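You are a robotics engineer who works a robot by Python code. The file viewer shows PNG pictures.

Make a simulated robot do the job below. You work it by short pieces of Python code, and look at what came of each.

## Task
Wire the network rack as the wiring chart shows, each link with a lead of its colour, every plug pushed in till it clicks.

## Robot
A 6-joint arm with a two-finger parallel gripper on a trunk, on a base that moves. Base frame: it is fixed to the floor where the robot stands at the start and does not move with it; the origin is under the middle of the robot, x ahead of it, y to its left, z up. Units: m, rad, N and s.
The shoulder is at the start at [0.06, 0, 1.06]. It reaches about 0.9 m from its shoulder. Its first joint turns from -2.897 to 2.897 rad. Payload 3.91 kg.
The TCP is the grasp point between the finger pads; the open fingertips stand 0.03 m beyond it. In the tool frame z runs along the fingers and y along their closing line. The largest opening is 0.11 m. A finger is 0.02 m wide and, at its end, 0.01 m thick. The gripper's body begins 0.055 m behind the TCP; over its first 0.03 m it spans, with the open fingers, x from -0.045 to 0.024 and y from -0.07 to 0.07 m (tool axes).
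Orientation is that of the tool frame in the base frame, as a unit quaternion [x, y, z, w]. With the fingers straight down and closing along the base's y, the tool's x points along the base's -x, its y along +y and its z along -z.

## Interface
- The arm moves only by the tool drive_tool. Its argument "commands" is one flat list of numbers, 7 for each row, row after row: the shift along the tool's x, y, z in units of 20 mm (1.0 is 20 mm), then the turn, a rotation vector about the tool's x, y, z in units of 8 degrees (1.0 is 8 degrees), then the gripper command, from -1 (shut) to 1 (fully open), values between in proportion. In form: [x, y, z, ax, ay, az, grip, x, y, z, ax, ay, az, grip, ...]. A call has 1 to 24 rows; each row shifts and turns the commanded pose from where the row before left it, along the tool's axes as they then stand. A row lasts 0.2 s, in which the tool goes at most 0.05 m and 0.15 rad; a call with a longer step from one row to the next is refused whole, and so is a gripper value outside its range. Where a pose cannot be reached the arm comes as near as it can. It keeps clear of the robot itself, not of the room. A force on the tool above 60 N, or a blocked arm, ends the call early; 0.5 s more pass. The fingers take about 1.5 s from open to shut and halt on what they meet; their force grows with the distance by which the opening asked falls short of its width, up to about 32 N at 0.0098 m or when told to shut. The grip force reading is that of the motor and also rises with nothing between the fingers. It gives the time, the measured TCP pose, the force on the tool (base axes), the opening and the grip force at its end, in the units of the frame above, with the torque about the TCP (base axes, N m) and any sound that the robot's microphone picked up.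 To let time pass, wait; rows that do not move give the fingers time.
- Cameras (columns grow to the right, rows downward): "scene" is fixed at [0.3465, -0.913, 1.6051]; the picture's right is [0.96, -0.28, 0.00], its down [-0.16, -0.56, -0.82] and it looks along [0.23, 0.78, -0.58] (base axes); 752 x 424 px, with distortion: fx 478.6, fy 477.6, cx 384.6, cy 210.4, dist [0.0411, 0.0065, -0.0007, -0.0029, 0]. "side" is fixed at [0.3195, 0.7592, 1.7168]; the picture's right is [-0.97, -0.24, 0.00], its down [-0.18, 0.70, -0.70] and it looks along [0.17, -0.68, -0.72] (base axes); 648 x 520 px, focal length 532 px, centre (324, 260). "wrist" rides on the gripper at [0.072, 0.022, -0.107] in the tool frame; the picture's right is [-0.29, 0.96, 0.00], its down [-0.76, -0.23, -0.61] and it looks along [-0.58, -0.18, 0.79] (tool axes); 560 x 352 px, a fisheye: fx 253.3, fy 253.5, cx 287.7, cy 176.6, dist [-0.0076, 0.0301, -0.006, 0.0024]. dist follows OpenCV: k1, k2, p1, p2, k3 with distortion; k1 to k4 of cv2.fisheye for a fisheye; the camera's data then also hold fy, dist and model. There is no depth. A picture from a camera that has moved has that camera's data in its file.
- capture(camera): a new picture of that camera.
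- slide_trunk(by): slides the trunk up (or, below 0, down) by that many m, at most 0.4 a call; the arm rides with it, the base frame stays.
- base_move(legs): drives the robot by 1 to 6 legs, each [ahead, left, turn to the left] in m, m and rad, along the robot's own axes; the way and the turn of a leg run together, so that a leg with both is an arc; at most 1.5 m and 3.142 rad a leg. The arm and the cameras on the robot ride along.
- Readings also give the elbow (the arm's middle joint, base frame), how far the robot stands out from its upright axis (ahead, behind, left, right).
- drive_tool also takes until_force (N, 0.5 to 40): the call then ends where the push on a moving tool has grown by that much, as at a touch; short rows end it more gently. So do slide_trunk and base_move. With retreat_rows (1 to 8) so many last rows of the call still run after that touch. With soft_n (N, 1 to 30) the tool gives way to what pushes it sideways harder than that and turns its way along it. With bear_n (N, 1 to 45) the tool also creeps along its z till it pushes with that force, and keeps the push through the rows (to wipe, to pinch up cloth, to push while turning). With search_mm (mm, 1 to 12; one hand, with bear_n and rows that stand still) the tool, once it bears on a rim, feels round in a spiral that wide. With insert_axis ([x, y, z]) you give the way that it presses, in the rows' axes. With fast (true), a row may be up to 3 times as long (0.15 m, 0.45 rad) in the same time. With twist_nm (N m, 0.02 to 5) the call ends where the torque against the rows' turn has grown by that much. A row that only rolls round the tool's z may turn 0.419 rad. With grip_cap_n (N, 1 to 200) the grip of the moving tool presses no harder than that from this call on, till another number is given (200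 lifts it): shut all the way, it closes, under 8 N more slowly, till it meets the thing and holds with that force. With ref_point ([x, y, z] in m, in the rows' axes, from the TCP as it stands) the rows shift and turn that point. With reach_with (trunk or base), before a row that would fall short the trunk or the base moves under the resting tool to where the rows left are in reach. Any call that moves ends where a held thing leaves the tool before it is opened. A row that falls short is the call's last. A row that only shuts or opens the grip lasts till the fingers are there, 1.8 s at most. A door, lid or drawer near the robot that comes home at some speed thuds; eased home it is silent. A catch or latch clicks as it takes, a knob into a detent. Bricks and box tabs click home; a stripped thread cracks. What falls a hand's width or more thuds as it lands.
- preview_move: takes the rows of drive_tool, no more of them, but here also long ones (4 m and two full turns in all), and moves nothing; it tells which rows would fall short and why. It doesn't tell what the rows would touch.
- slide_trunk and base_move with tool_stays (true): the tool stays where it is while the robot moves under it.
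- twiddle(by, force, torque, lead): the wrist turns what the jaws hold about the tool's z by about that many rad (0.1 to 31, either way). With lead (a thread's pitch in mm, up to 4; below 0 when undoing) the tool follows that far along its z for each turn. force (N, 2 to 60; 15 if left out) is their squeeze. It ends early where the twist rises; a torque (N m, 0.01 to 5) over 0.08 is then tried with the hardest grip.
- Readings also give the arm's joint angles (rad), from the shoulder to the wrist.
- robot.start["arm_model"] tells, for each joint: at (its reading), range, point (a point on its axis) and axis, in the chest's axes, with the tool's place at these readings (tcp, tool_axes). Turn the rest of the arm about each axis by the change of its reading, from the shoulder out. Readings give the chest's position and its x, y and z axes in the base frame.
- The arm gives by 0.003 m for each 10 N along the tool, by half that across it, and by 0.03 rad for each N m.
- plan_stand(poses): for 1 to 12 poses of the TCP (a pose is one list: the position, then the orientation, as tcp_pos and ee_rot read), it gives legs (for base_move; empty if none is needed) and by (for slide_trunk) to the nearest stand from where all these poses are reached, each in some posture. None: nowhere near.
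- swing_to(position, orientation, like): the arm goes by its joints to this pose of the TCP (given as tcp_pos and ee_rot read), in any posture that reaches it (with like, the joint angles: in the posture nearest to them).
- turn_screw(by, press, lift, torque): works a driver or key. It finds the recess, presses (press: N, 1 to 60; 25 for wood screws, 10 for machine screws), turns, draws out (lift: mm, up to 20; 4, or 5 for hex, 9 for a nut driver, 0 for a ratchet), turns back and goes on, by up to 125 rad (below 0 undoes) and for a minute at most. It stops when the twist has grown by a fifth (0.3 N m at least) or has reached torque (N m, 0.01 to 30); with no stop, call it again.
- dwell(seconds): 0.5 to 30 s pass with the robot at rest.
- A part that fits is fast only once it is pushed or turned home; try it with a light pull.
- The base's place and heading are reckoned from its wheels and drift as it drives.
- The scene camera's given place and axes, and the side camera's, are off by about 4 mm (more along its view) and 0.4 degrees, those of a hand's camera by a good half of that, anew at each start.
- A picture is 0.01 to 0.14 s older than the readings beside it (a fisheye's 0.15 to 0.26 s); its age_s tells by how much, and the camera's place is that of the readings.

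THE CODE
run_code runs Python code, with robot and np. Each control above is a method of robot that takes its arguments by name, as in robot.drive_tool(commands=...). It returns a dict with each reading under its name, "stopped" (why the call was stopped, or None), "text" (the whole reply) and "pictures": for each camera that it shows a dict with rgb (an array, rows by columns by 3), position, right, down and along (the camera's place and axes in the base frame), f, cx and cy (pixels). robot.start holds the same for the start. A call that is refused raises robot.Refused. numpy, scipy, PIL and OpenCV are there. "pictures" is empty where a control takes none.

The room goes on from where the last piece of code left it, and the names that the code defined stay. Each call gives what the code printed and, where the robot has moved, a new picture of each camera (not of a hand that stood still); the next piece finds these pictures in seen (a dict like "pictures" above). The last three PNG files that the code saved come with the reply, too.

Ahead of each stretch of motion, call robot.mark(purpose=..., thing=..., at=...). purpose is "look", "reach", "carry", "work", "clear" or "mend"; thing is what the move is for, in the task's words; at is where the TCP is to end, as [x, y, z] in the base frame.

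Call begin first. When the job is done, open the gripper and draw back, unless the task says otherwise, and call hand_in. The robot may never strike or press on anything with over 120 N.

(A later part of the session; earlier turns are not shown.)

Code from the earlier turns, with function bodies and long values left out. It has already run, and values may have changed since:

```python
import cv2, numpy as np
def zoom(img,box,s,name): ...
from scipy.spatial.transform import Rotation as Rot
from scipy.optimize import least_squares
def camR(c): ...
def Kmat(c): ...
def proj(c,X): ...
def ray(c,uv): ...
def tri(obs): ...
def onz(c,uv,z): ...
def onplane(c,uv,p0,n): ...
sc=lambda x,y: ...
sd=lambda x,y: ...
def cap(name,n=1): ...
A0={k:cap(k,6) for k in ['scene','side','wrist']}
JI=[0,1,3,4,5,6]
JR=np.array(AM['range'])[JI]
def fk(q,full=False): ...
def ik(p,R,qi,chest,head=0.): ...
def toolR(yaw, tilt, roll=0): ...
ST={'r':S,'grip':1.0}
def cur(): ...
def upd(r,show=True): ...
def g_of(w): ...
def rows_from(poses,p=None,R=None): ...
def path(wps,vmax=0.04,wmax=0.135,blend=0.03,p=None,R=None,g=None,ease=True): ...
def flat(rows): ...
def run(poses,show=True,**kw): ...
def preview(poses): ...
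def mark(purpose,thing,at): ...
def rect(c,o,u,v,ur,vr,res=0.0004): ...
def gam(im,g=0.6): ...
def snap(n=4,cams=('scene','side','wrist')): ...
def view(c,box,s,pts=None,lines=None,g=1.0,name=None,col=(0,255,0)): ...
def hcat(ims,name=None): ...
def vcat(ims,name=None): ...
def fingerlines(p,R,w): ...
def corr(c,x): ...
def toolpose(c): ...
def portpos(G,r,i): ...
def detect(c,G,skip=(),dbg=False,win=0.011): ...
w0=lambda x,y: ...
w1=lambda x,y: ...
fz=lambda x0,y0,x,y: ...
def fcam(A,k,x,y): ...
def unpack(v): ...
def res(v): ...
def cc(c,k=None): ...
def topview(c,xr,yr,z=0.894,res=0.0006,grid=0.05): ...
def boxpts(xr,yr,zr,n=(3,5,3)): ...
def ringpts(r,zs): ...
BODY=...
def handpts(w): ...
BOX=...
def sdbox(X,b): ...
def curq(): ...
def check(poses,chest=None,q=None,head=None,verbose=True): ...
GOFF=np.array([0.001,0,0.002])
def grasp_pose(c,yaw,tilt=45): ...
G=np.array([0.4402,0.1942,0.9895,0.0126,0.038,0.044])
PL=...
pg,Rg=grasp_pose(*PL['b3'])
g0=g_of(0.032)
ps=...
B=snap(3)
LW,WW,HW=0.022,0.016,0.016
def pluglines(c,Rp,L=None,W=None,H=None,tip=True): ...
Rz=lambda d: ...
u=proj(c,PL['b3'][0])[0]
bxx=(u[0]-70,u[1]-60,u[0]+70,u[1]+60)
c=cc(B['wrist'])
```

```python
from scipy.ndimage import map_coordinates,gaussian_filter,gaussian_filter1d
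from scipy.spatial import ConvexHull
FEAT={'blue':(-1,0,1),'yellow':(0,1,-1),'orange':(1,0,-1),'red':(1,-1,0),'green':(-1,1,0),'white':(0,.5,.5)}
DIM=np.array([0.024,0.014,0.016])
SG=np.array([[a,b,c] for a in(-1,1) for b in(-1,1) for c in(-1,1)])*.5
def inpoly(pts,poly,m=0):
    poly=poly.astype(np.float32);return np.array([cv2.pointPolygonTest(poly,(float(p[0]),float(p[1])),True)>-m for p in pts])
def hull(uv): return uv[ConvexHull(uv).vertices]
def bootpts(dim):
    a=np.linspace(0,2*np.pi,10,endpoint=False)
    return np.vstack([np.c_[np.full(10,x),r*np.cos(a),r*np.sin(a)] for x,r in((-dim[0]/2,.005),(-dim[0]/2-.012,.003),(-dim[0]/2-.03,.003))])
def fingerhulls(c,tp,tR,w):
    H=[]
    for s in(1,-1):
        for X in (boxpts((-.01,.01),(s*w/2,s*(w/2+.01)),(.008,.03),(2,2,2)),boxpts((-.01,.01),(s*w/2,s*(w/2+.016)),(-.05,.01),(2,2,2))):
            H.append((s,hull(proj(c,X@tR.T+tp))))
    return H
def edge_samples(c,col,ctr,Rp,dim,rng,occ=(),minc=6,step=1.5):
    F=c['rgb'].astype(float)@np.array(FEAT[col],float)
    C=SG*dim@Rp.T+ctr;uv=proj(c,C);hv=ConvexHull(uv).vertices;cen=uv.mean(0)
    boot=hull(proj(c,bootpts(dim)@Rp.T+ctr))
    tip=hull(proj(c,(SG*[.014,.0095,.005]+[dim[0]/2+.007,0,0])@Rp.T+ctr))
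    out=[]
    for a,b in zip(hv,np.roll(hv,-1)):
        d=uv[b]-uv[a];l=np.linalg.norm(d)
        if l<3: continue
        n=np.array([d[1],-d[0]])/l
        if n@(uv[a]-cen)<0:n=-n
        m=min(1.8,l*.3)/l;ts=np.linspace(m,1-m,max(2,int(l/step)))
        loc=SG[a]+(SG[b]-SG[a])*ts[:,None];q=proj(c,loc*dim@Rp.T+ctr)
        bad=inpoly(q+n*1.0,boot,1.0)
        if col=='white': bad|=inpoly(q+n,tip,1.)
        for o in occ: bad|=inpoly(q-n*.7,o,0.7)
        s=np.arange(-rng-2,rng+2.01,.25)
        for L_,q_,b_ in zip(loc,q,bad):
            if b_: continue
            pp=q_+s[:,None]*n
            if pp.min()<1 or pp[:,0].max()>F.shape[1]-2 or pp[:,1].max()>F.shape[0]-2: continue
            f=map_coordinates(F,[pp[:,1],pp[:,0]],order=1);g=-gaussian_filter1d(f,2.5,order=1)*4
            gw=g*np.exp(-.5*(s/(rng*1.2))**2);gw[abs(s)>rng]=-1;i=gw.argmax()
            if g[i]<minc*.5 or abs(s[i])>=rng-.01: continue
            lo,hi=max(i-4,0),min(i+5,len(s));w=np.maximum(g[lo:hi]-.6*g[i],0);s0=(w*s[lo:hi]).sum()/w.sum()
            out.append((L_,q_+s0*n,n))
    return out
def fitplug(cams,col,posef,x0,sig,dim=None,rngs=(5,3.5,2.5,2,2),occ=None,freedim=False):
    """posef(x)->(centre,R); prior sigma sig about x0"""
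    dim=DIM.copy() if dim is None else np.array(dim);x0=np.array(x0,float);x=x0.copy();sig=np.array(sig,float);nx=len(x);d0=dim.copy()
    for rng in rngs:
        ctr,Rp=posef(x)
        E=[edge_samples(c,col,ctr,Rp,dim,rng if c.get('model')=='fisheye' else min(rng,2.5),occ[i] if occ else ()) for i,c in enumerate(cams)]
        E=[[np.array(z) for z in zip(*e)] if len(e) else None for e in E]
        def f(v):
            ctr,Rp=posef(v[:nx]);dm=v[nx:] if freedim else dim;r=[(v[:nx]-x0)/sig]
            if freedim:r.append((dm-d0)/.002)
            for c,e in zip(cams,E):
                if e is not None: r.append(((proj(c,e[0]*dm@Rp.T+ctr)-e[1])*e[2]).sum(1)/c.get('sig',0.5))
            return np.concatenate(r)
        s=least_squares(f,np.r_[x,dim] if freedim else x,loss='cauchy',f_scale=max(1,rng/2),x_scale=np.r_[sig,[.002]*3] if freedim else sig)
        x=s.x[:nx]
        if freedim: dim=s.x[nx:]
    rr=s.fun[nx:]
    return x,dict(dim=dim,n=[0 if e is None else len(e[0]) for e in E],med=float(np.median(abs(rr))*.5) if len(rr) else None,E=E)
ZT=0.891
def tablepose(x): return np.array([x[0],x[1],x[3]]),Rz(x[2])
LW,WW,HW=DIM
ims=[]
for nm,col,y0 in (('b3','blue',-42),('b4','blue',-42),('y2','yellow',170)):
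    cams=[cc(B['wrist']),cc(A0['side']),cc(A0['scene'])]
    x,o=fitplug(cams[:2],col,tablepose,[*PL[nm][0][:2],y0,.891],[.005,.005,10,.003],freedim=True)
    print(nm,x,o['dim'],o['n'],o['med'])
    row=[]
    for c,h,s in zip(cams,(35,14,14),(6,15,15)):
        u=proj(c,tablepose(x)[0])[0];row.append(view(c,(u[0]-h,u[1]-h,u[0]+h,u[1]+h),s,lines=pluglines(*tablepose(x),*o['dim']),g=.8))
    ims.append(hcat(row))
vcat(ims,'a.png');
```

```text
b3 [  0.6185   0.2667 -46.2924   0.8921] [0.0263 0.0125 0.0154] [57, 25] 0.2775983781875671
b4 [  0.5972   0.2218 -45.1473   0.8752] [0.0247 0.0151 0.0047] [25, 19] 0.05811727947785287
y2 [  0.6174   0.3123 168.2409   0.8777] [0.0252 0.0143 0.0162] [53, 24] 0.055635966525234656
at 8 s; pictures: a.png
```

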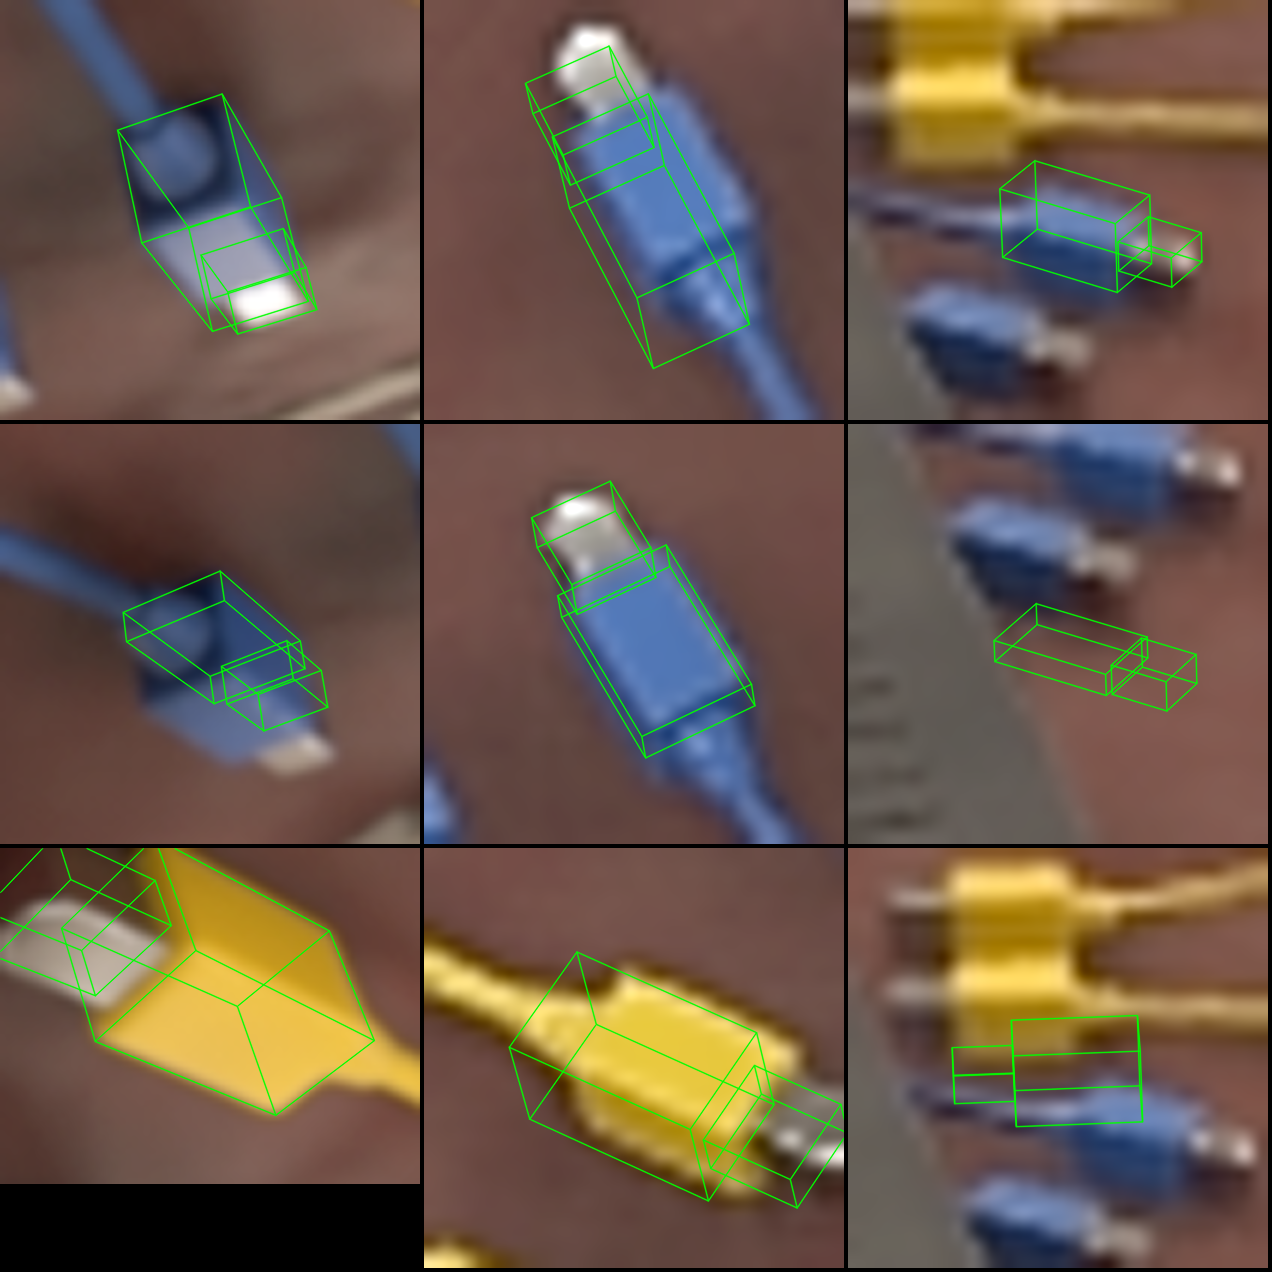

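```python
DIM=np.array([0.025,0.014,0.016]);LW,WW,HW=DIM
COL={'b':'blue','o':'orange','r':'red','w':'white','y':'yellow','g':'green'}
PL['b3']=(PL['b3'][0],-44);PL['b4']=(PL['b4'][0],-44)
def fit1(c,nm,x0=None,z=0.891,rngs=(5,3.5,2.5,2,2),sxy=.006):
    if x0 is None:x0=[*PL[nm][0][:2],PL[nm][1]]
    return fitplug([c],COL[nm[0]],lambda x:(np.array([x[0],x[1],z]),Rz(x[2])),x0,[sxy,sxy,6],rngs=rngs)
FITS={}
for key,c,lst in (('side',A0['side'],[k for k in PL if k not in('g1','g2','o4')]),('scene',A0['scene'],[k for k in PL if k not in('o4','o5','o6','y1','y2','b4')]),('wB',B['wrist'],['b3','b4','y2'])):
    ims=[]
    for nm in lst:
        c2=cc(c);x0=None
        if key=='wB':x0=[PL[nm][0][0]-.001,PL[nm][0][1]+.005,PL[nm][1]]
        x,o=fit1(c2,nm,x0);X=np.array([x[0],x[1],.891]);FITS[(key,nm)]=(c,proj(c2,X)[0],x[2])
        print(key,nm,x,o['n'],round(o['med'],2))
        u=proj(c2,X)[0];h,s=(36,3) if key=='wB' else (13,6)
        ims.append(view(c2,(u[0]-h,u[1]-h,u[0]+h,u[1]+h),s,lines=pluglines(X,Rz(x[2]),tip=False),g=.8))
    FITS[key]=[hcat(ims[i:i+9]) for i in range(0,len(ims),9)]
vcat(FITS.pop('side')+FITS.pop('scene')+FITS.pop('wB'),'a.png');
```

```text
side b3 [  0.6168   0.2634 -47.2765] [25] 0.24
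side b4 [  0.5894   0.235  -48.034 ] [25] 0.25
side blueA1 [ 0.723  -0.046  -8.1205] [20] 0.3
side blueA2 [ 0.7186 -0.0849 -8.6827] [20] 0.37
side blueB1 [  0.6975  -0.1607 -66.7367] [17] 0.08
side blueB2 [  0.6623  -0.1779 -67.0049] [17] 0.09
side o1 [ 0.6603  0.4479 13.0721] [31] 0.39
side o2 [ 0.6711  0.4103 13.0125] [31] 0.35
side o3 [   0.5952    0.0487 -161.9769] [24] 0.35
side o5 [   0.4679    0.4212 -179.9236] [29] 0.46
side o6 [   0.4676    0.4606 -181.1902] [30] 0.4
side red1 [ 0.6499  0.0186 94.6273] [16] 0.35
side red2 [ 0.6887  0.0156 95.0873] [16] 0.3
side wh1 [   0.6439    0.161  -100.9956] [19] 0.31
side wh2 [   0.6818    0.1513 -101.5329] [19] 0.32
side y1 [  0.6167   0.3571 162.3957] [25] 0.52
side y2 [  0.6112   0.3183 173.2946] [26] 0.49
scene b3 [  0.6147   0.2626 -42.9903] [17] 0.3
scene blueA1 [ 0.7242 -0.0494 -8.9422] [19] 0.34
scene blueA2 [ 0.7192 -0.0885 -8.5973] [19] 0.34
scene blueB1 [  0.6966  -0.1629 -62.3564] [20] 0.53
scene blueB2 [  0.6611  -0.1802 -62.154 ] [20] 0.46
scene o1 [ 0.6594  0.4488 13.8894] [10] 0.38
scene o2 [ 0.6702  0.41   13.7242] [11] 0.27
scene o3 [   0.5986    0.0474 -166.3522] [19] 0.4
scene red1 [ 0.6487  0.0163 80.6113] [15] 0.07
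scene red2 [ 0.6876  0.0137 80.6013] [15] 0.12
scene wh1 [   0.6445    0.1627 -104.0134] [12] 0.04
scene wh2 [   0.6827    0.1521 -103.3561] [12] 0.12
scene g1 [   0.5354   -0.1936 -128.958 ] [19] 0.3
scene g2 [   0.5619   -0.2232 -130.8615] [18] 0.31
wB b3 [  0.6198   0.2646 -48.791 ] [58] 0.22
wB b4 [  0.5894   0.2436 -51.7296] [48] 0.33
wB y2 [  0.6047   0.3246 160.4581] [51] 0.53
at 8 s; pictures: a.png
```

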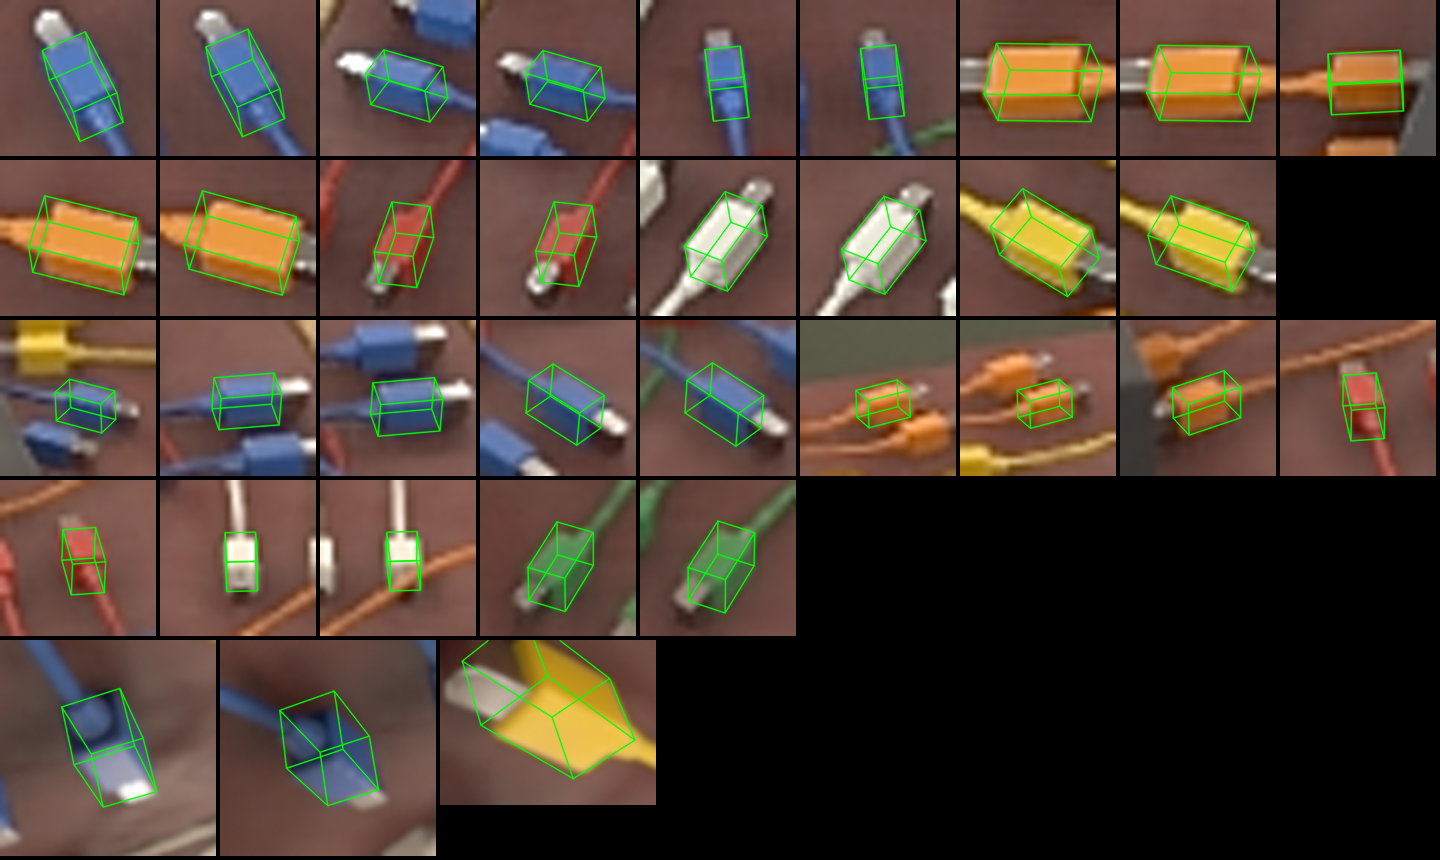

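```python
z9=lambda x,y:np.array([200+(x+.5)/9-.5,(y+.5)/9-.5])
ob={'b3':[((-1,-1,-1),(578,590)),((-1,1,-1),(738,543)),((-1,-1,1),(612,738)),((-1,1,1),(768,692)),((1,-1,1),(705,862)),((1,1,1),(852,812)),((1,1,-1),(822,690))],
'b4':[((-1,1,-1),(275,718)),((-1,1,1),(310,872)),((-1,-1,1),(165,908)),((1,-1,1),(298,1012)),((1,1,1),(440,965)),((1,1,-1),(412,838))],
'y2':[((1,1,1),(783,280)),((1,-1,1),(935,140)),((-1,1,1),(1060,405)),((-1,-1,1),(1205,260)),((-1,-1,-1),(1145,120))]}
c=cc(B['wrist'])
def f(v):
    dim=v[:3];z=v[3];r=[]
    Rb=Rz(v[6]);P_={'b3':(np.r_[v[4:6],z],Rb),'b4':(np.r_[v[4:6],z]-Rb[:,1]*0.04,Rb),'y2':(np.r_[v[7:9],z],Rz(v[9]))}
    for k,l in ob.items():
        for s_,uv in l: r.append(proj(c,P_[k][0]+P_[k][1]@(np.array(s_)*dim/2))[0]-z9(*uv))
    return np.concatenate(r)
s=least_squares(f,[.024,.014,.016,.891,.618,.263,-44,.61,.32,170],x_scale=[.001]*6+[1,.001,.001,1]);print(s.x,s.fun.round(1))
print(toolpose(B['wrist'])[0]-ps[-1][0],Rot.from_matrix(toolpose(B['wrist'])[1]@Rg.T).as_rotvec(),cur()[0]-ps[-1][0],Rot.from_matrix(cur()[1]@Rg.T).as_rotvec())
print(ST['r']['chest position'],ST['r']['chest axes'])
```

```text
[  0.0238   0.0133   0.0139   0.8868   0.622    0.2607 -44.8921   0.6096   0.3202 168.7647] [ 0.1  1.4 -0.2  0.3 -0.3  1.   0.5 -0.2  0.4 -0.   0.3  0.2 -0.2 -1.2  1.   0.2 -0.6 -1.1 -0.1  1.3  0.3 -0.5 -1.  -0.7 -0.4 -1.3 -0.6 -0.2 -0.5 -0.3  0.2
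 -1.4  0.7  1.8  0.3  0.3]
[-0.0004  0.0004  0.0001] [-0.003  -0.0013  0.0044] [ 0.0002 -0.0004  0.0007] [-0.0045  0.0003  0.0041]
[0.0012, 0.0022, 0.89] [[1.0, 0.0, -0.0008], [0.0, 1.0, -0.0014], [0.0008, 0.0014, 1.0]]
at 8 s; pictures: none, as the robot has not moved
```

```python
DIM=np.array([0.0238,0.0133,0.014]);LW,WW,HW=DIM
Ry=lambda d:Rot.from_euler('y',d,degrees=True).as_matrix()
Rx=lambda d:Rot.from_euler('x',d,degrees=True).as_matrix()
c=cc(B['wrist']);v=np.r_[s.x,0,0]
def PP(v):
    Rb=Rz(v[6])@Ry(v[10])@Rx(v[11]);z=v[3]
    return {'b3':(np.r_[v[4:6],z],Rb),'b4':(np.r_[v[4:6],z]-Rz(v[6])[:,1]*0.04,Rb),'y2':(np.r_[v[7:9],z],Rz(v[9])@Ry(v[10])@Rx(v[11]))}
for rng in (3,2.5,2,2):
    E={k:[np.array(z) for z in zip(*edge_samples(c,COL[k[0]],*p_,v[:3],rng))] for k,p_ in PP(v).items()}
    def f(v):
        return np.concatenate([((proj(c,e[0]*v[:3]@PP(v)[k][1].T+PP(v)[k][0])-e[1])*e[2]).sum(1)/.4 for k,e in E.items()]+[v[10:]/5])
    s2=least_squares(f,v,loss='cauchy',x_scale=[.001]*6+[1,.001,.001,1,1,1]);v=s2.x
    print(v,np.median(abs(s2.fun))*.4)
L=sum([pluglines(*p_,*v[:3],tip=False) for p_ in PP(v).values()],[])
view(c,(205,0,345,120),8,lines=L,g=.7,name='a.png');
```

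```text
[  0.0229   0.0133   0.0146   0.8868   0.6216   0.2614 -44.5874   0.6101   0.3198 168.1519   0.6466   0.439 ] 0.09700216383037351
[  0.0227   0.0132   0.0147   0.8867   0.6216   0.2615 -44.4827   0.6101   0.3197 168.1013   0.7264   0.6663] 0.08563804655313738
[  0.0226   0.0133   0.0147   0.8867   0.6216   0.2615 -44.4842   0.6102   0.3197 168.0294   0.7118   0.5223] 0.04782505612129178
[  0.0225   0.0133   0.0147   0.8868   0.6216   0.2615 -44.4683   0.6102   0.3197 167.8789   0.501    0.4429] 0.043195722963783156
at 8 s; pictures: a.png
```

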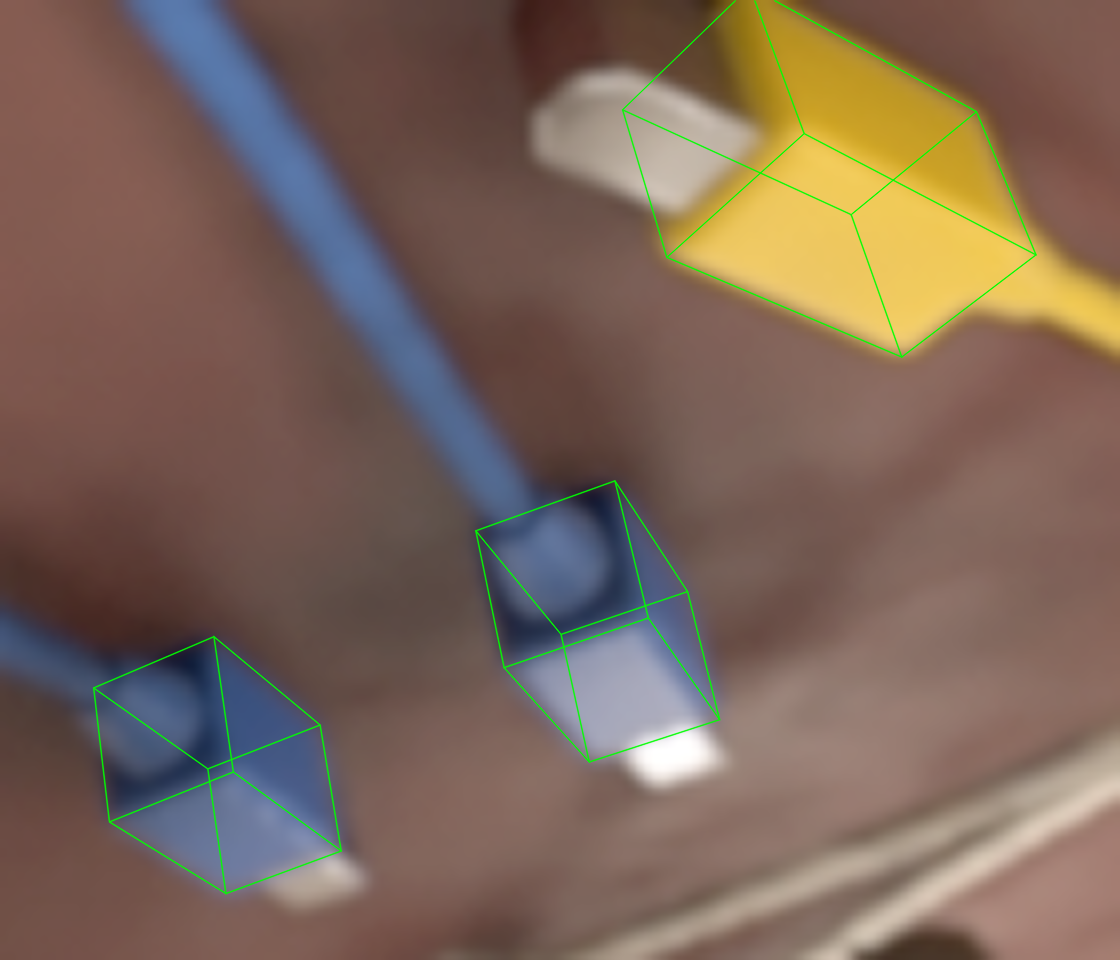

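```python
DIM=np.array([0.022,0.013,0.0144]);LW,WW,HW=DIM;ZT=0.889
BOX['table']=((.413,-.9,0),(1.6,.505,.882))
x,o=fit1(c,'b3',[.6196,.2645,-44.5],z=ZT,rngs=(2.5,2,2));print(x,o['med'])
GOFF=np.array([0.0005,0,0.002])
pg,Rg=grasp_pose([x[0],x[1],ZT],-44.5)
ps=path([(pg+[0,0,.02],Rg,g0),(pg,Rg,g0)],vmax=.015,blend=.008)
check(ps)
mark('reach','blue lead, first plug',pg)
r=run(ps)
if not r['stopped']:
    C0=snap(2,('wrist',))
    r=run([(pg,Rg,-1)])
    C1=snap(3,('wrist',))
    print(pg,toolpose(C1['wrist'])[0])
    hcat([view(cc(C0['wrist']),(230,80,350,200),5,g=.7,lines=pluglines(np.array([x[0],x[1],ZT]),Rz(-44.5),tip=False)),view(cc(C1['wrist']),(230,80,350,200),5,g=.7)],'a.png')
```

```text
[  0.6193   0.2649 -44.7774] 0.22350985954416044
{'n': 5, 'err': np.float64(0.0), 'elbx': np.float64(0.252), 'step': array([0.01, 0.01, 0.06, 0.  , 0.06, 0.02]), 'marg': array([2.14, 1.19, 0.73, 2.06, 0.48, 1.35]), 'q': array([-0.71,  0.86,  0.9 , -0.8 ,  1.38,  1.65]), 'minq5': np.float64(1.28), 'clr': {('rack', 'body'): (0.017, 4), ('table', 'body'): (0.029, 4), ('table', 'fing'): (0.002, 4)}}
t 9.4 p [0.6041 0.2789 0.9126] F [0.5, -0.5, -0.3] w 0.0326 gf 0.2 q [-0.71, 0.862, 0.0, 0.894, -0.798, 1.386, 1.648] | stop: None ["joints allow a turn about the tool's z of: [1.222, -4.538]"]
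t 10.1 p [0.6054 0.278  0.91  ] F [0.5, -0.5, 0.9] w 0.0131 gf 32.2 q [-0.71, 0.862, 0.0, 0.895, -0.798, 1.379, 1.642] | stop: None ["joints allow a turn about the tool's z of: [1.222, -4.538]"]
[0.6046 0.2794 0.9122] [0.6046 0.2771 0.9119]
at 10 s; pictures: scene, wrist, side, a.png
```

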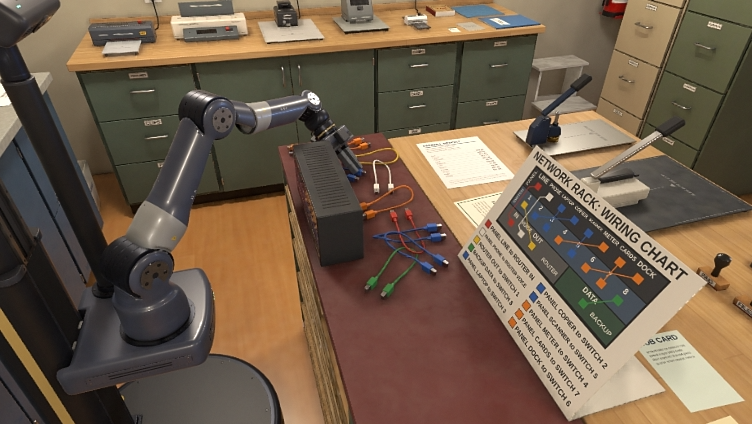

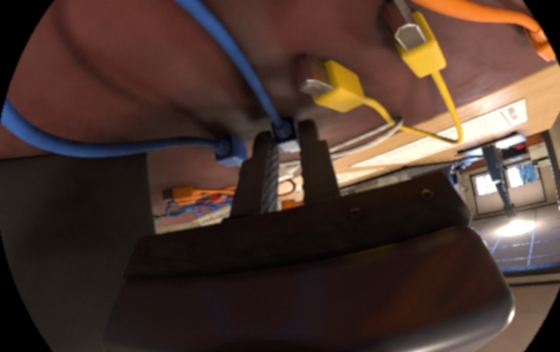

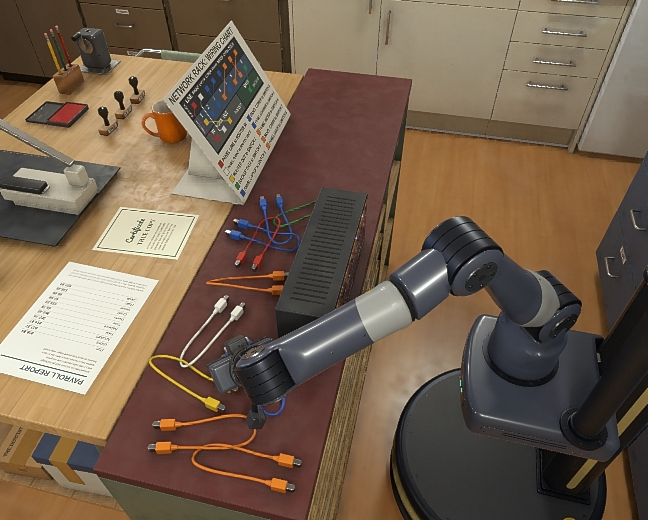

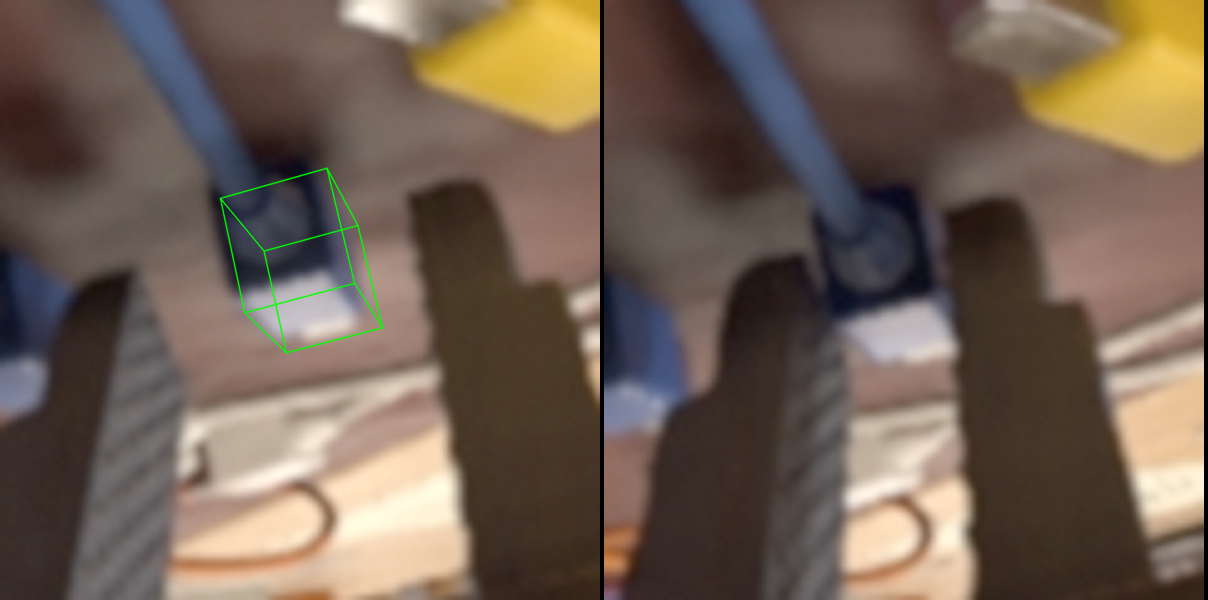

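```python
p,R=cur()
tgt=np.array([0.56,0.32,1.03])
mark('carry','blue lead to SWITCH 2',tgt)
ps=path([(p+[0,0,.03],Rg,-1),(tgt,toolR(-35,45),-1)],vmax=.025,blend=.02)
check(ps);r=run(ps);print(r['wrist_torque'])
D=snap(3)
hcat([view(cc(D['scene']),(290,70,410,200),6),view(cc(D['side']),(190,300,330,450),5)],'a.png');
```

```text
{'n': 7, 'err': np.float64(0.0), 'elbx': np.float64(0.208), 'step': array([0.02, 0.03, 0.03, 0.01, 0.03, 0.04]), 'marg': array([2.05, 1.21, 0.76, 2.07, 0.5 , 1.38]), 'q': array([-0.81,  0.72,  0.8 , -0.78,  1.51,  1.42]), 'minq5': np.float64(1.3), 'clr': {('rack', 'body'): (0.015, 0), ('table', 'fing'): (0.012, 0)}}
t 12.0 p [0.56   0.3205 1.032 ] F [0.9, -0.5, -0.6] w 0.013 gf 32.0 q [-0.815, 0.721, 0.0, 0.777, -0.78, 1.524, 1.422] | stop: None ["joints allow a turn about the tool's z of: [1.571, -4.363]"]
[-0.01, 0.01, 0.03]
at 12 s; pictures: scene, wrist, side, a.png
```

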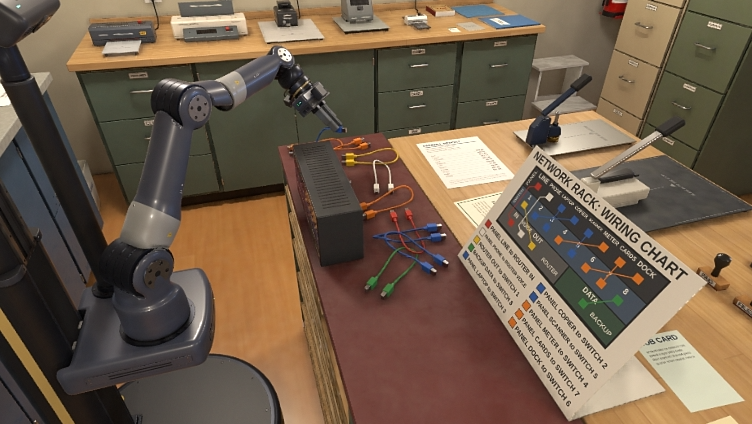

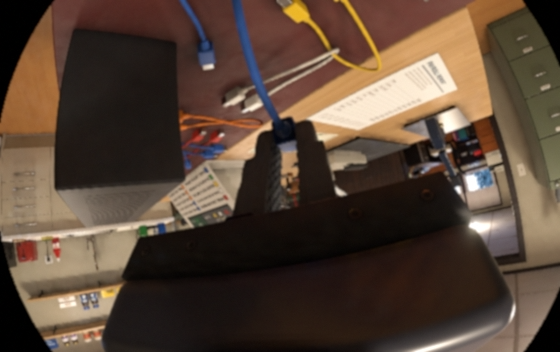

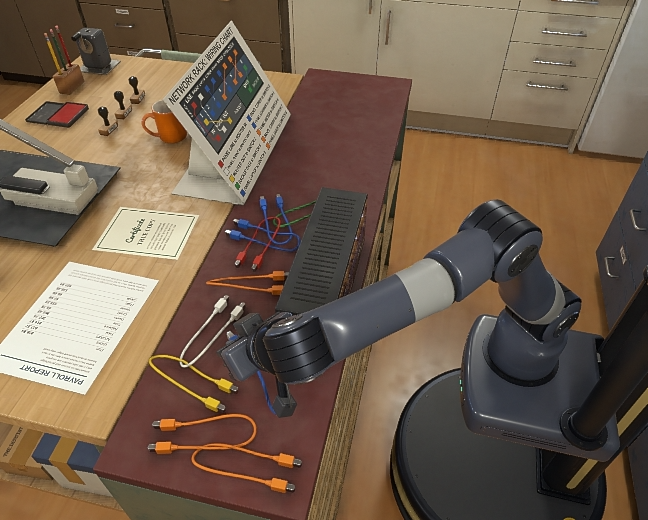

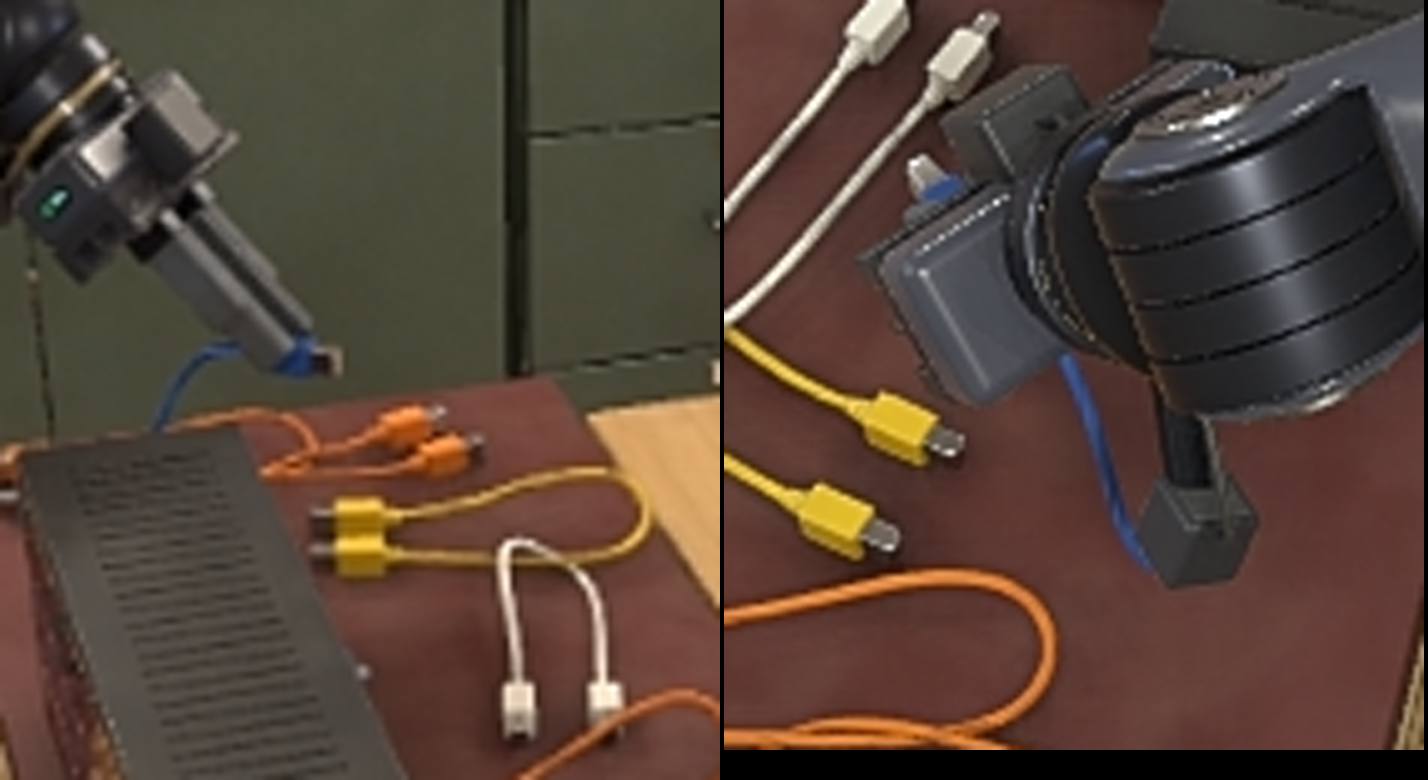

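```python
c=cc(D['wrist'])
X=onz(c,(206,55),ZT)[0];print(X)
x,o=fit1(c,'b4',[X[0],X[1],-44],z=ZT);print(x,o['med'])
tp,tR=toolpose(D['wrist'])
def inhand(tp,tR,tilt=45):
    # x: along-axis offset, up offset, lateral offset, pitch (deg, nose down +)
    Rp0=tR@toolR(0,tilt).T
    def f(x): return tp+0.03*tR[:,2]+Rp0@np.array([x[0],x[2],x[1]]),Rp0@Ry(x[3])
    return f
occ=[h for s_,h in fingerhulls(c,tp,tR,0.013)]
fh=inhand(tp,tR)
xh,o=fitplug([c],'blue',fh,[-.0005,-.002,0,0],[.002,.002,.001,3],rngs=(3,2.5,2,2),occ=[occ]);print(xh,o['n'],o['med'])
hcat([view(c,(165,0,255,90),6,g=.7,lines=pluglines(np.array([x[0],x[1],ZT]),Rz(x[2]),tip=False)),view(c,(255,100,315,160),9,g=.6,lines=pluglines(*fh(xh),tip=False)+fingerlines(tp,tR,.013))],'a.png');
```

```text
[0.5699 0.2304 0.889 ]
[  0.5679   0.2346 -50.68  ] 0.29476439732397447
[-0.0001 -0.0024 -0.0002 -1.606 ] [17] 0.2243167152716973
at 12 s; pictures: a.png
```

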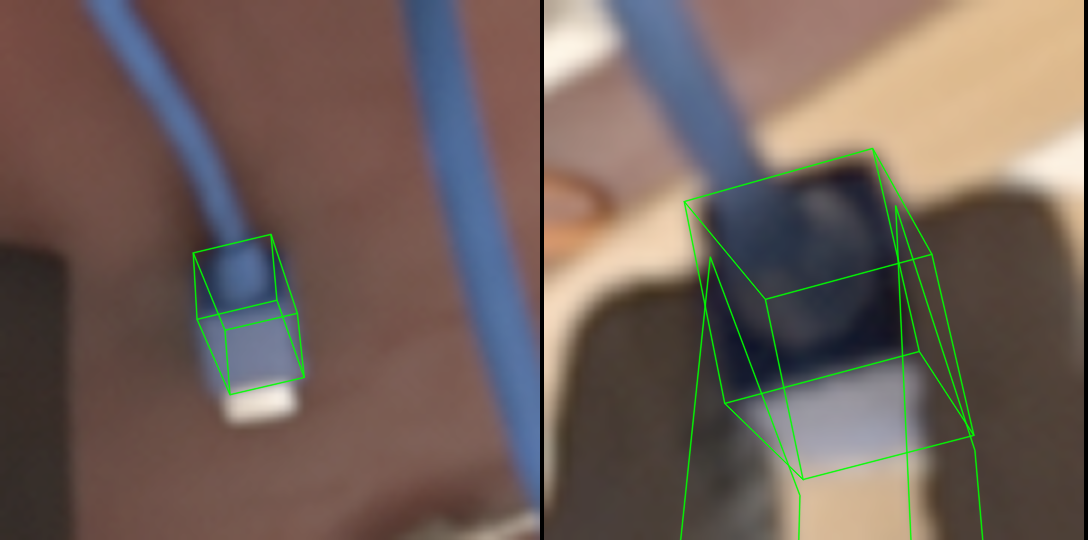

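```python
print(tri([(c,np.array([165+260/6-.5,410/6-.5])),(cc(D['scene']),np.array([290+362/6-.5,70+672/6-.5]))]))
def free6(R0):
    return lambda x:(x[:3],Rot.from_rotvec(x[3:]).as_matrix()@R0)
for z in (0.889,0.91,0.93):
    X=onz(c,(207,54),z)[0]
    f6=free6(Rz(-50));x,o=fitplug([c],'blue',f6,[*X,0,0,0],[.01]*3+[.3]*3,rngs=(4,3,2,2,2));print(x[:3],Rot.from_matrix(f6(x)[1]).as_euler('ZYX',degrees=True),o['med'],o['n'])
print('held',fh(xh)[0])
hcat([view(c,(165,0,255,90),6,g=.7,lines=pluglines(*f6(x))),view(cc(D['scene']),(330,160,370,200),12,lines=pluglines(*f6(x)))],'a.png');
```

```text
(array([0.5817, 0.2119, 0.8903]), array([0.5531, 0.2087]))
[0.5574 0.253  0.9076] [-55.351   20.4483   2.3123] 0.07152397909501523 [40]
[0.555  0.2573 0.9117] [-56.3581  22.6558   0.8961] 0.05776790702212306 [39]
[0.5581 0.2521 0.9097] [-55.9578  -4.4824   2.973 ] 0.042081879539174576 [35]
held [0.5765 0.3083 1.0085]
at 12 s; pictures: a.png
```

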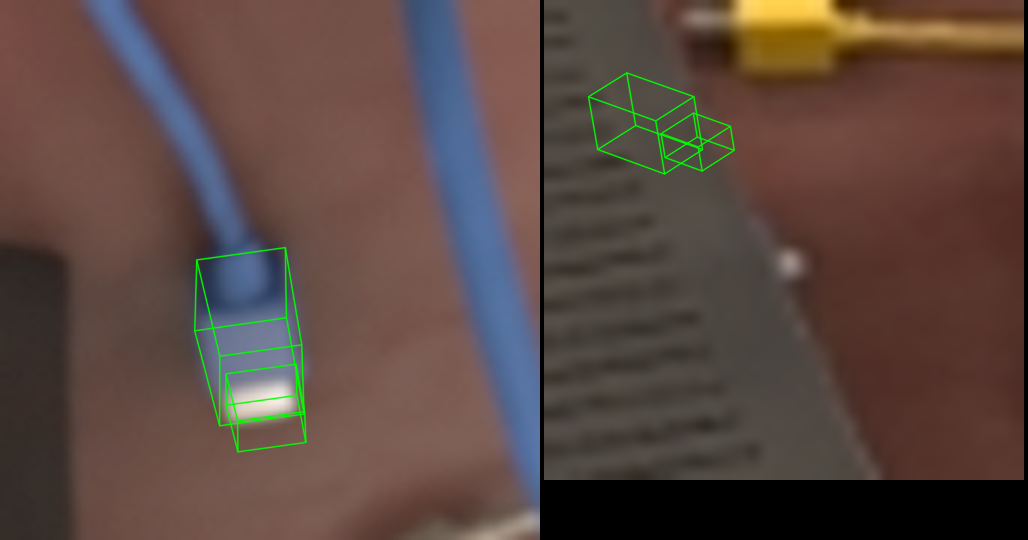

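```python
p,R=cur()
tgt=np.array([0.42,0.30,1.16])
mark('carry','blue lead to SWITCH 2',tgt)
ps=path([((0.55,0.34,1.13),toolR(-25,45),-1),(tgt,toolR(0,45),-1)],vmax=.025,blend=.04)
check(ps);r=run(ps);print(r['wrist_torque'])
D=snap(3)
u=proj(cc(D['scene']),tgt-[0,0,.1])[0];v=proj(cc(D['side']),tgt-[0,0,.1])[0]
hcat([view(cc(D['scene']),(u[0]-60,u[1]-70,u[0]+60,u[1]+70),6),view(cc(D['side']),(v[0]-70,v[1]-80,v[0]+70,v[1]+80),5)],'a.png');print(u,v)
```

```text
{'n': 11, 'err': np.float64(0.0), 'elbx': np.float64(0.08), 'step': array([0.02, 0.09, 0.11, 0.02, 0.05, 0.07]), 'marg': array([1.92, 1.35, 0.59, 2.09, 0.43, 1.61]), 'q': array([-0.95,  0.18,  1.15, -0.63,  1.34,  0.95]), 'minq5': np.float64(1.24), 'clr': {}}
t 15.4 p [0.4198 0.2975 1.1587] F [0.5, 0.2, 0.3] w 0.013 gf 32.0 q [-0.941, 0.169, 0.0, 1.161, -0.621, 1.328, 0.941] | stop: None ["joints allow a turn about the tool's z of: [1.92, -3.84]"]
[-0.03, 0.03, -0.01]
[279.7829 119.183 ] [333.0927 341.3738]
at 15 s; pictures: scene, wrist, side, a.png
```

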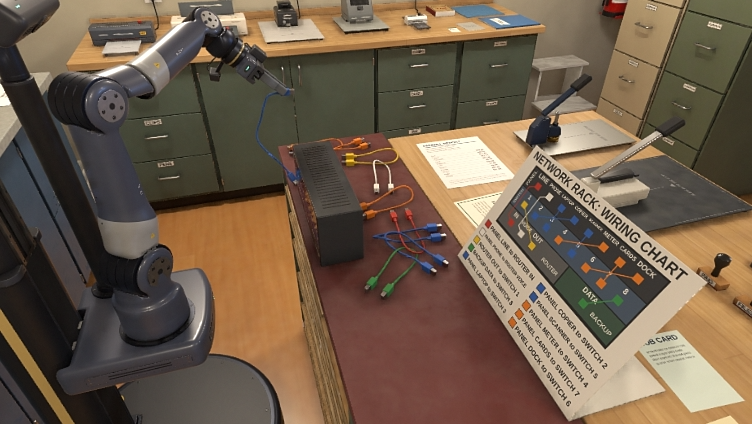

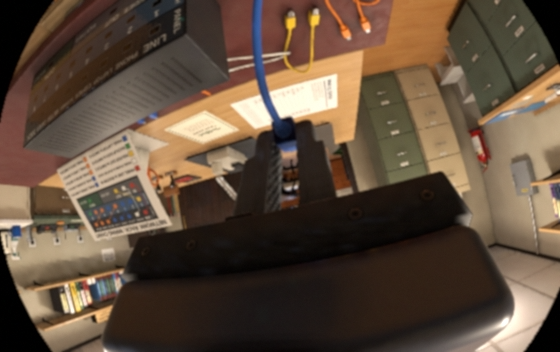

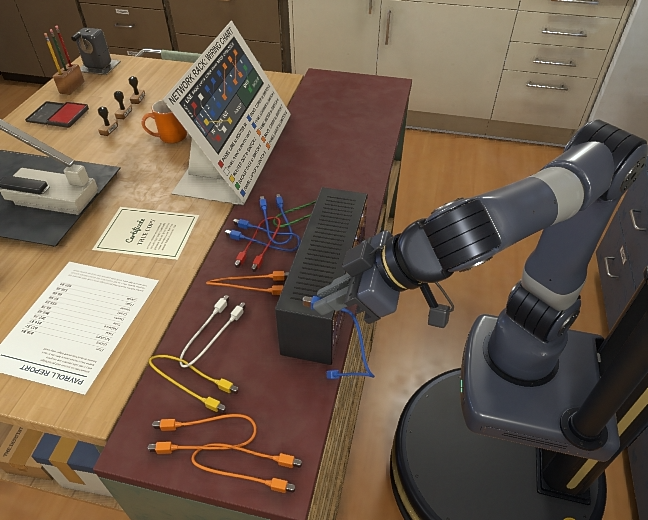

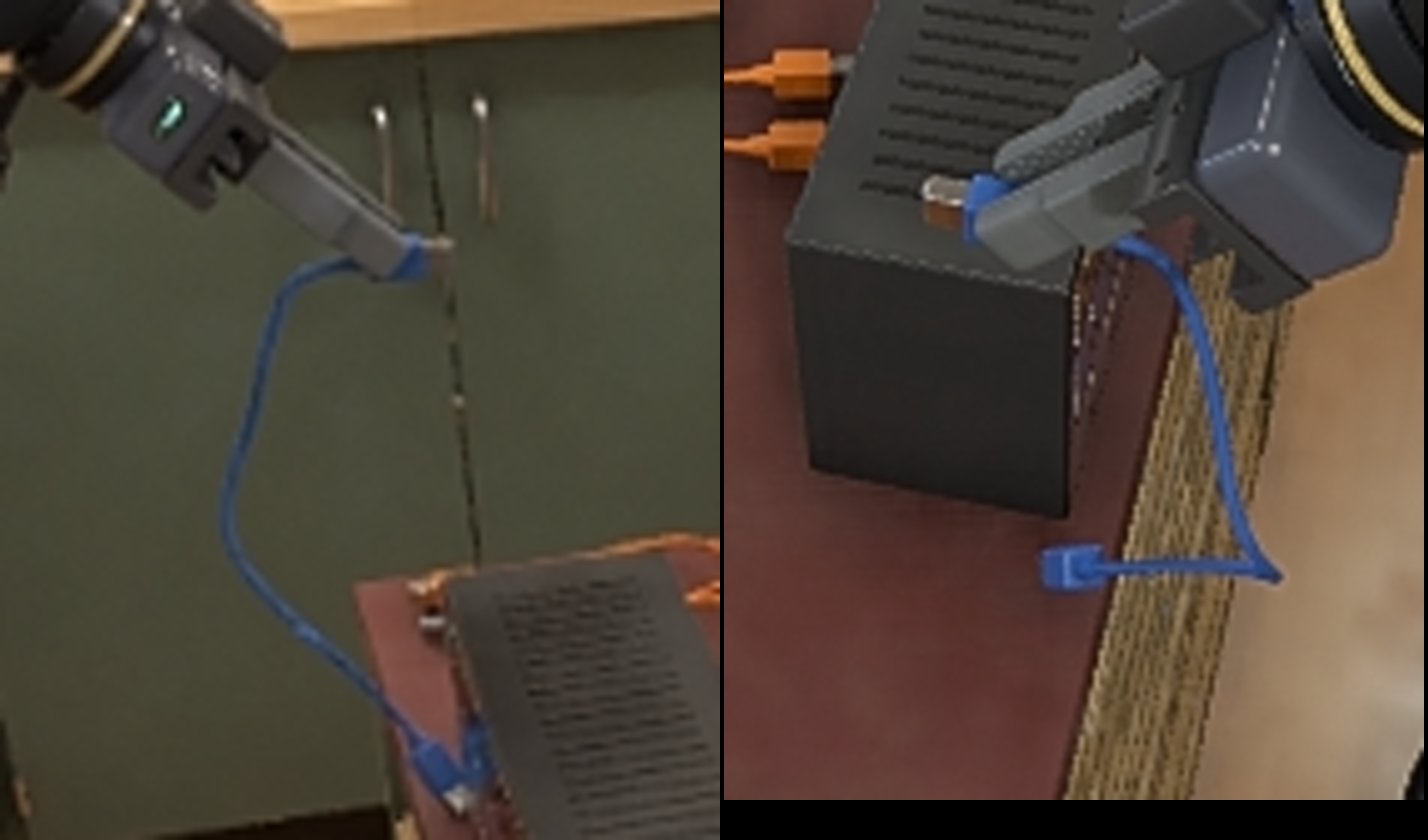

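```python
cs,cd=cc(D['scene']),cc(D['side'])
s_=lambda x,y:np.array([219+(x+.5)/6-.5,49+(y+.5)/6-.5]);d_=lambda x,y:np.array([263+(x-724+.5)/5-.5,261+(y+.5)/5-.5])
print('free',tri([(cs,s_(437,770)),(cd,d_(1068,568))]))
print('boot end',tri([(cs,s_(408,733)),(cd,d_(1105,568))]))
print('tip held',tri([(cs,s_(453,255)),(cd,d_(924,200))]))
a=np.array([s_(*p) for p in [(355,263),(310,272),(282,305),(262,380),(235,470),(227,520),(245,572),(305,630),(360,683),(408,733)]])
b=np.array([d_(*p) for p in [(1120,243),(1160,255),(1190,300),(1213,385),(1228,480),(1245,540),(1277,577),(1250,567),(1180,567),(1105,568)]])
bb=np.vstack([np.linspace(b[i],b[i+1],20) for i in range(len(b)-1)])
pts=[]
for u in a:
    best=min(((tri([(cs,u),(cd,v)])) for v in bb),key=lambda t:t[1].sum());print(best);pts.append(best[0])
tp,tR=toolpose(D['wrist']);print(tp,cur()[0],inhand(tp,tR)(xh)[0])
```

```text
free (array([0.4291, 0.2604, 0.9034]), array([0.4566, 0.7084]))
boot end (array([0.4166, 0.2676, 0.9206]), array([0.3206, 0.5122]))
tip held (array([0.4656, 0.2947, 1.135 ]), array([0.2519, 0.4371]))
(array([0.4168, 0.295 , 1.1343]), array([2.8346, 5.1387]))
(array([0.4048, 0.2956, 1.1331]), array([0.0379, 0.0115]))
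(array([0.3914, 0.296 , 1.1197]), array([0.0375, 0.009 ]))
(array([0.3797, 0.35  , 1.0641]), array([0.0386, 0.0345]))
(array([0.3612, 0.3212, 1.0355]), array([0.0363, 0.0261]))
(array([0.3542, 0.3155, 1.0146]), array([0.0343, 0.0101]))
(array([0.3579, 0.3025, 0.9945]), array([0.0402, 0.0448]))
(array([0.3788, 0.2596, 0.9844]), array([0.0357, 0.0316]))
(array([0.3967, 0.2104, 0.9816]), array([0.0442, 0.0522]))
(array([0.4122, 0.1785, 0.9723]), array([0.0303, 0.0133]))
[0.4201 0.2978 1.1588] [0.4198 0.2975 1.1587] [0.4411 0.298  1.1351]
at 15 s; pictures: none, as the robot has not moved
```

```python
tgt=np.array([0.49,0.015,1.305])
mark('carry','blue lead to PANEL SCANNER',tgt)
r=upd(robot.slide_trunk(by=0.08))
p,R=cur()
ps=path([((0.44,0.29,1.325),toolR(0,45),-1),((0.485,0.08,1.325),None,-1),(tgt,None,-1)],vmax=.025,blend=.05)
check(ps);r=run(ps)
def look(X,h=(70,80),n=2,name='a.png',s=(5,4),wrist=None,lines=None):
    global D
    D=snap(n)
    u=proj(cc(D['scene']),X)[0];v=proj(cc(D['side']),X)[0]
    b1=(int(u[0]-h[0]),int(u[1]-h[1]),int(u[0]+h[0]),int(u[1]+h[1]));k=1.25
    b2=(int(v[0]-h[0]*k),int(v[1]-h[1]*k),int(v[0]+h[0]*k),int(v[1]+h[1]*k))
    ims=[view(cc(D['scene']),b1,s[0],lines=lines,g=.8),view(cc(D['side']),b2,s[1],lines=lines,g=.8)]
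    hcat(ims,name);print('boxes',b1,b2,'second starts at',ims[0].shape[1]+4)
look([0.48,0,1.13])
```

```text
t 17.0 p [0.4198 0.2976 1.2385] F [-0.1, -0.2, -0.2] w 0.013 gf 31.8 q [-0.941, 0.169, 0.0, 1.161, -0.621, 1.328, 0.941] | stop: None []
{'n': 16, 'err': np.float64(0.0), 'elbx': np.float64(0.028), 'step': array([0.08, 0.04, 0.1 , 0.06, 0.05, 0.08]), 'marg': array([1.93, 1.46, 0.83, 2.25, 0.52, 2.09]), 'q': array([-0.06, -0.  ,  1.13, -0.04,  1.23,  0.05]), 'minq5': np.float64(1.13), 'clr': {}}
t 21.1 p [0.4899 0.015  1.306 ] F [-0.2, 0.3, -0.1] w 0.013 gf 32.0 q [-0.051, -0.003, 0.0, 1.129, -0.037, 1.227, 0.044] | stop: None ["joints allow a turn about the tool's z of: [2.967, -2.967]"]
boxes (251, 63, 391, 223) (251, 77, 426, 277) second starts at 704
at 21 s; pictures: scene, wrist, side, a.png
```

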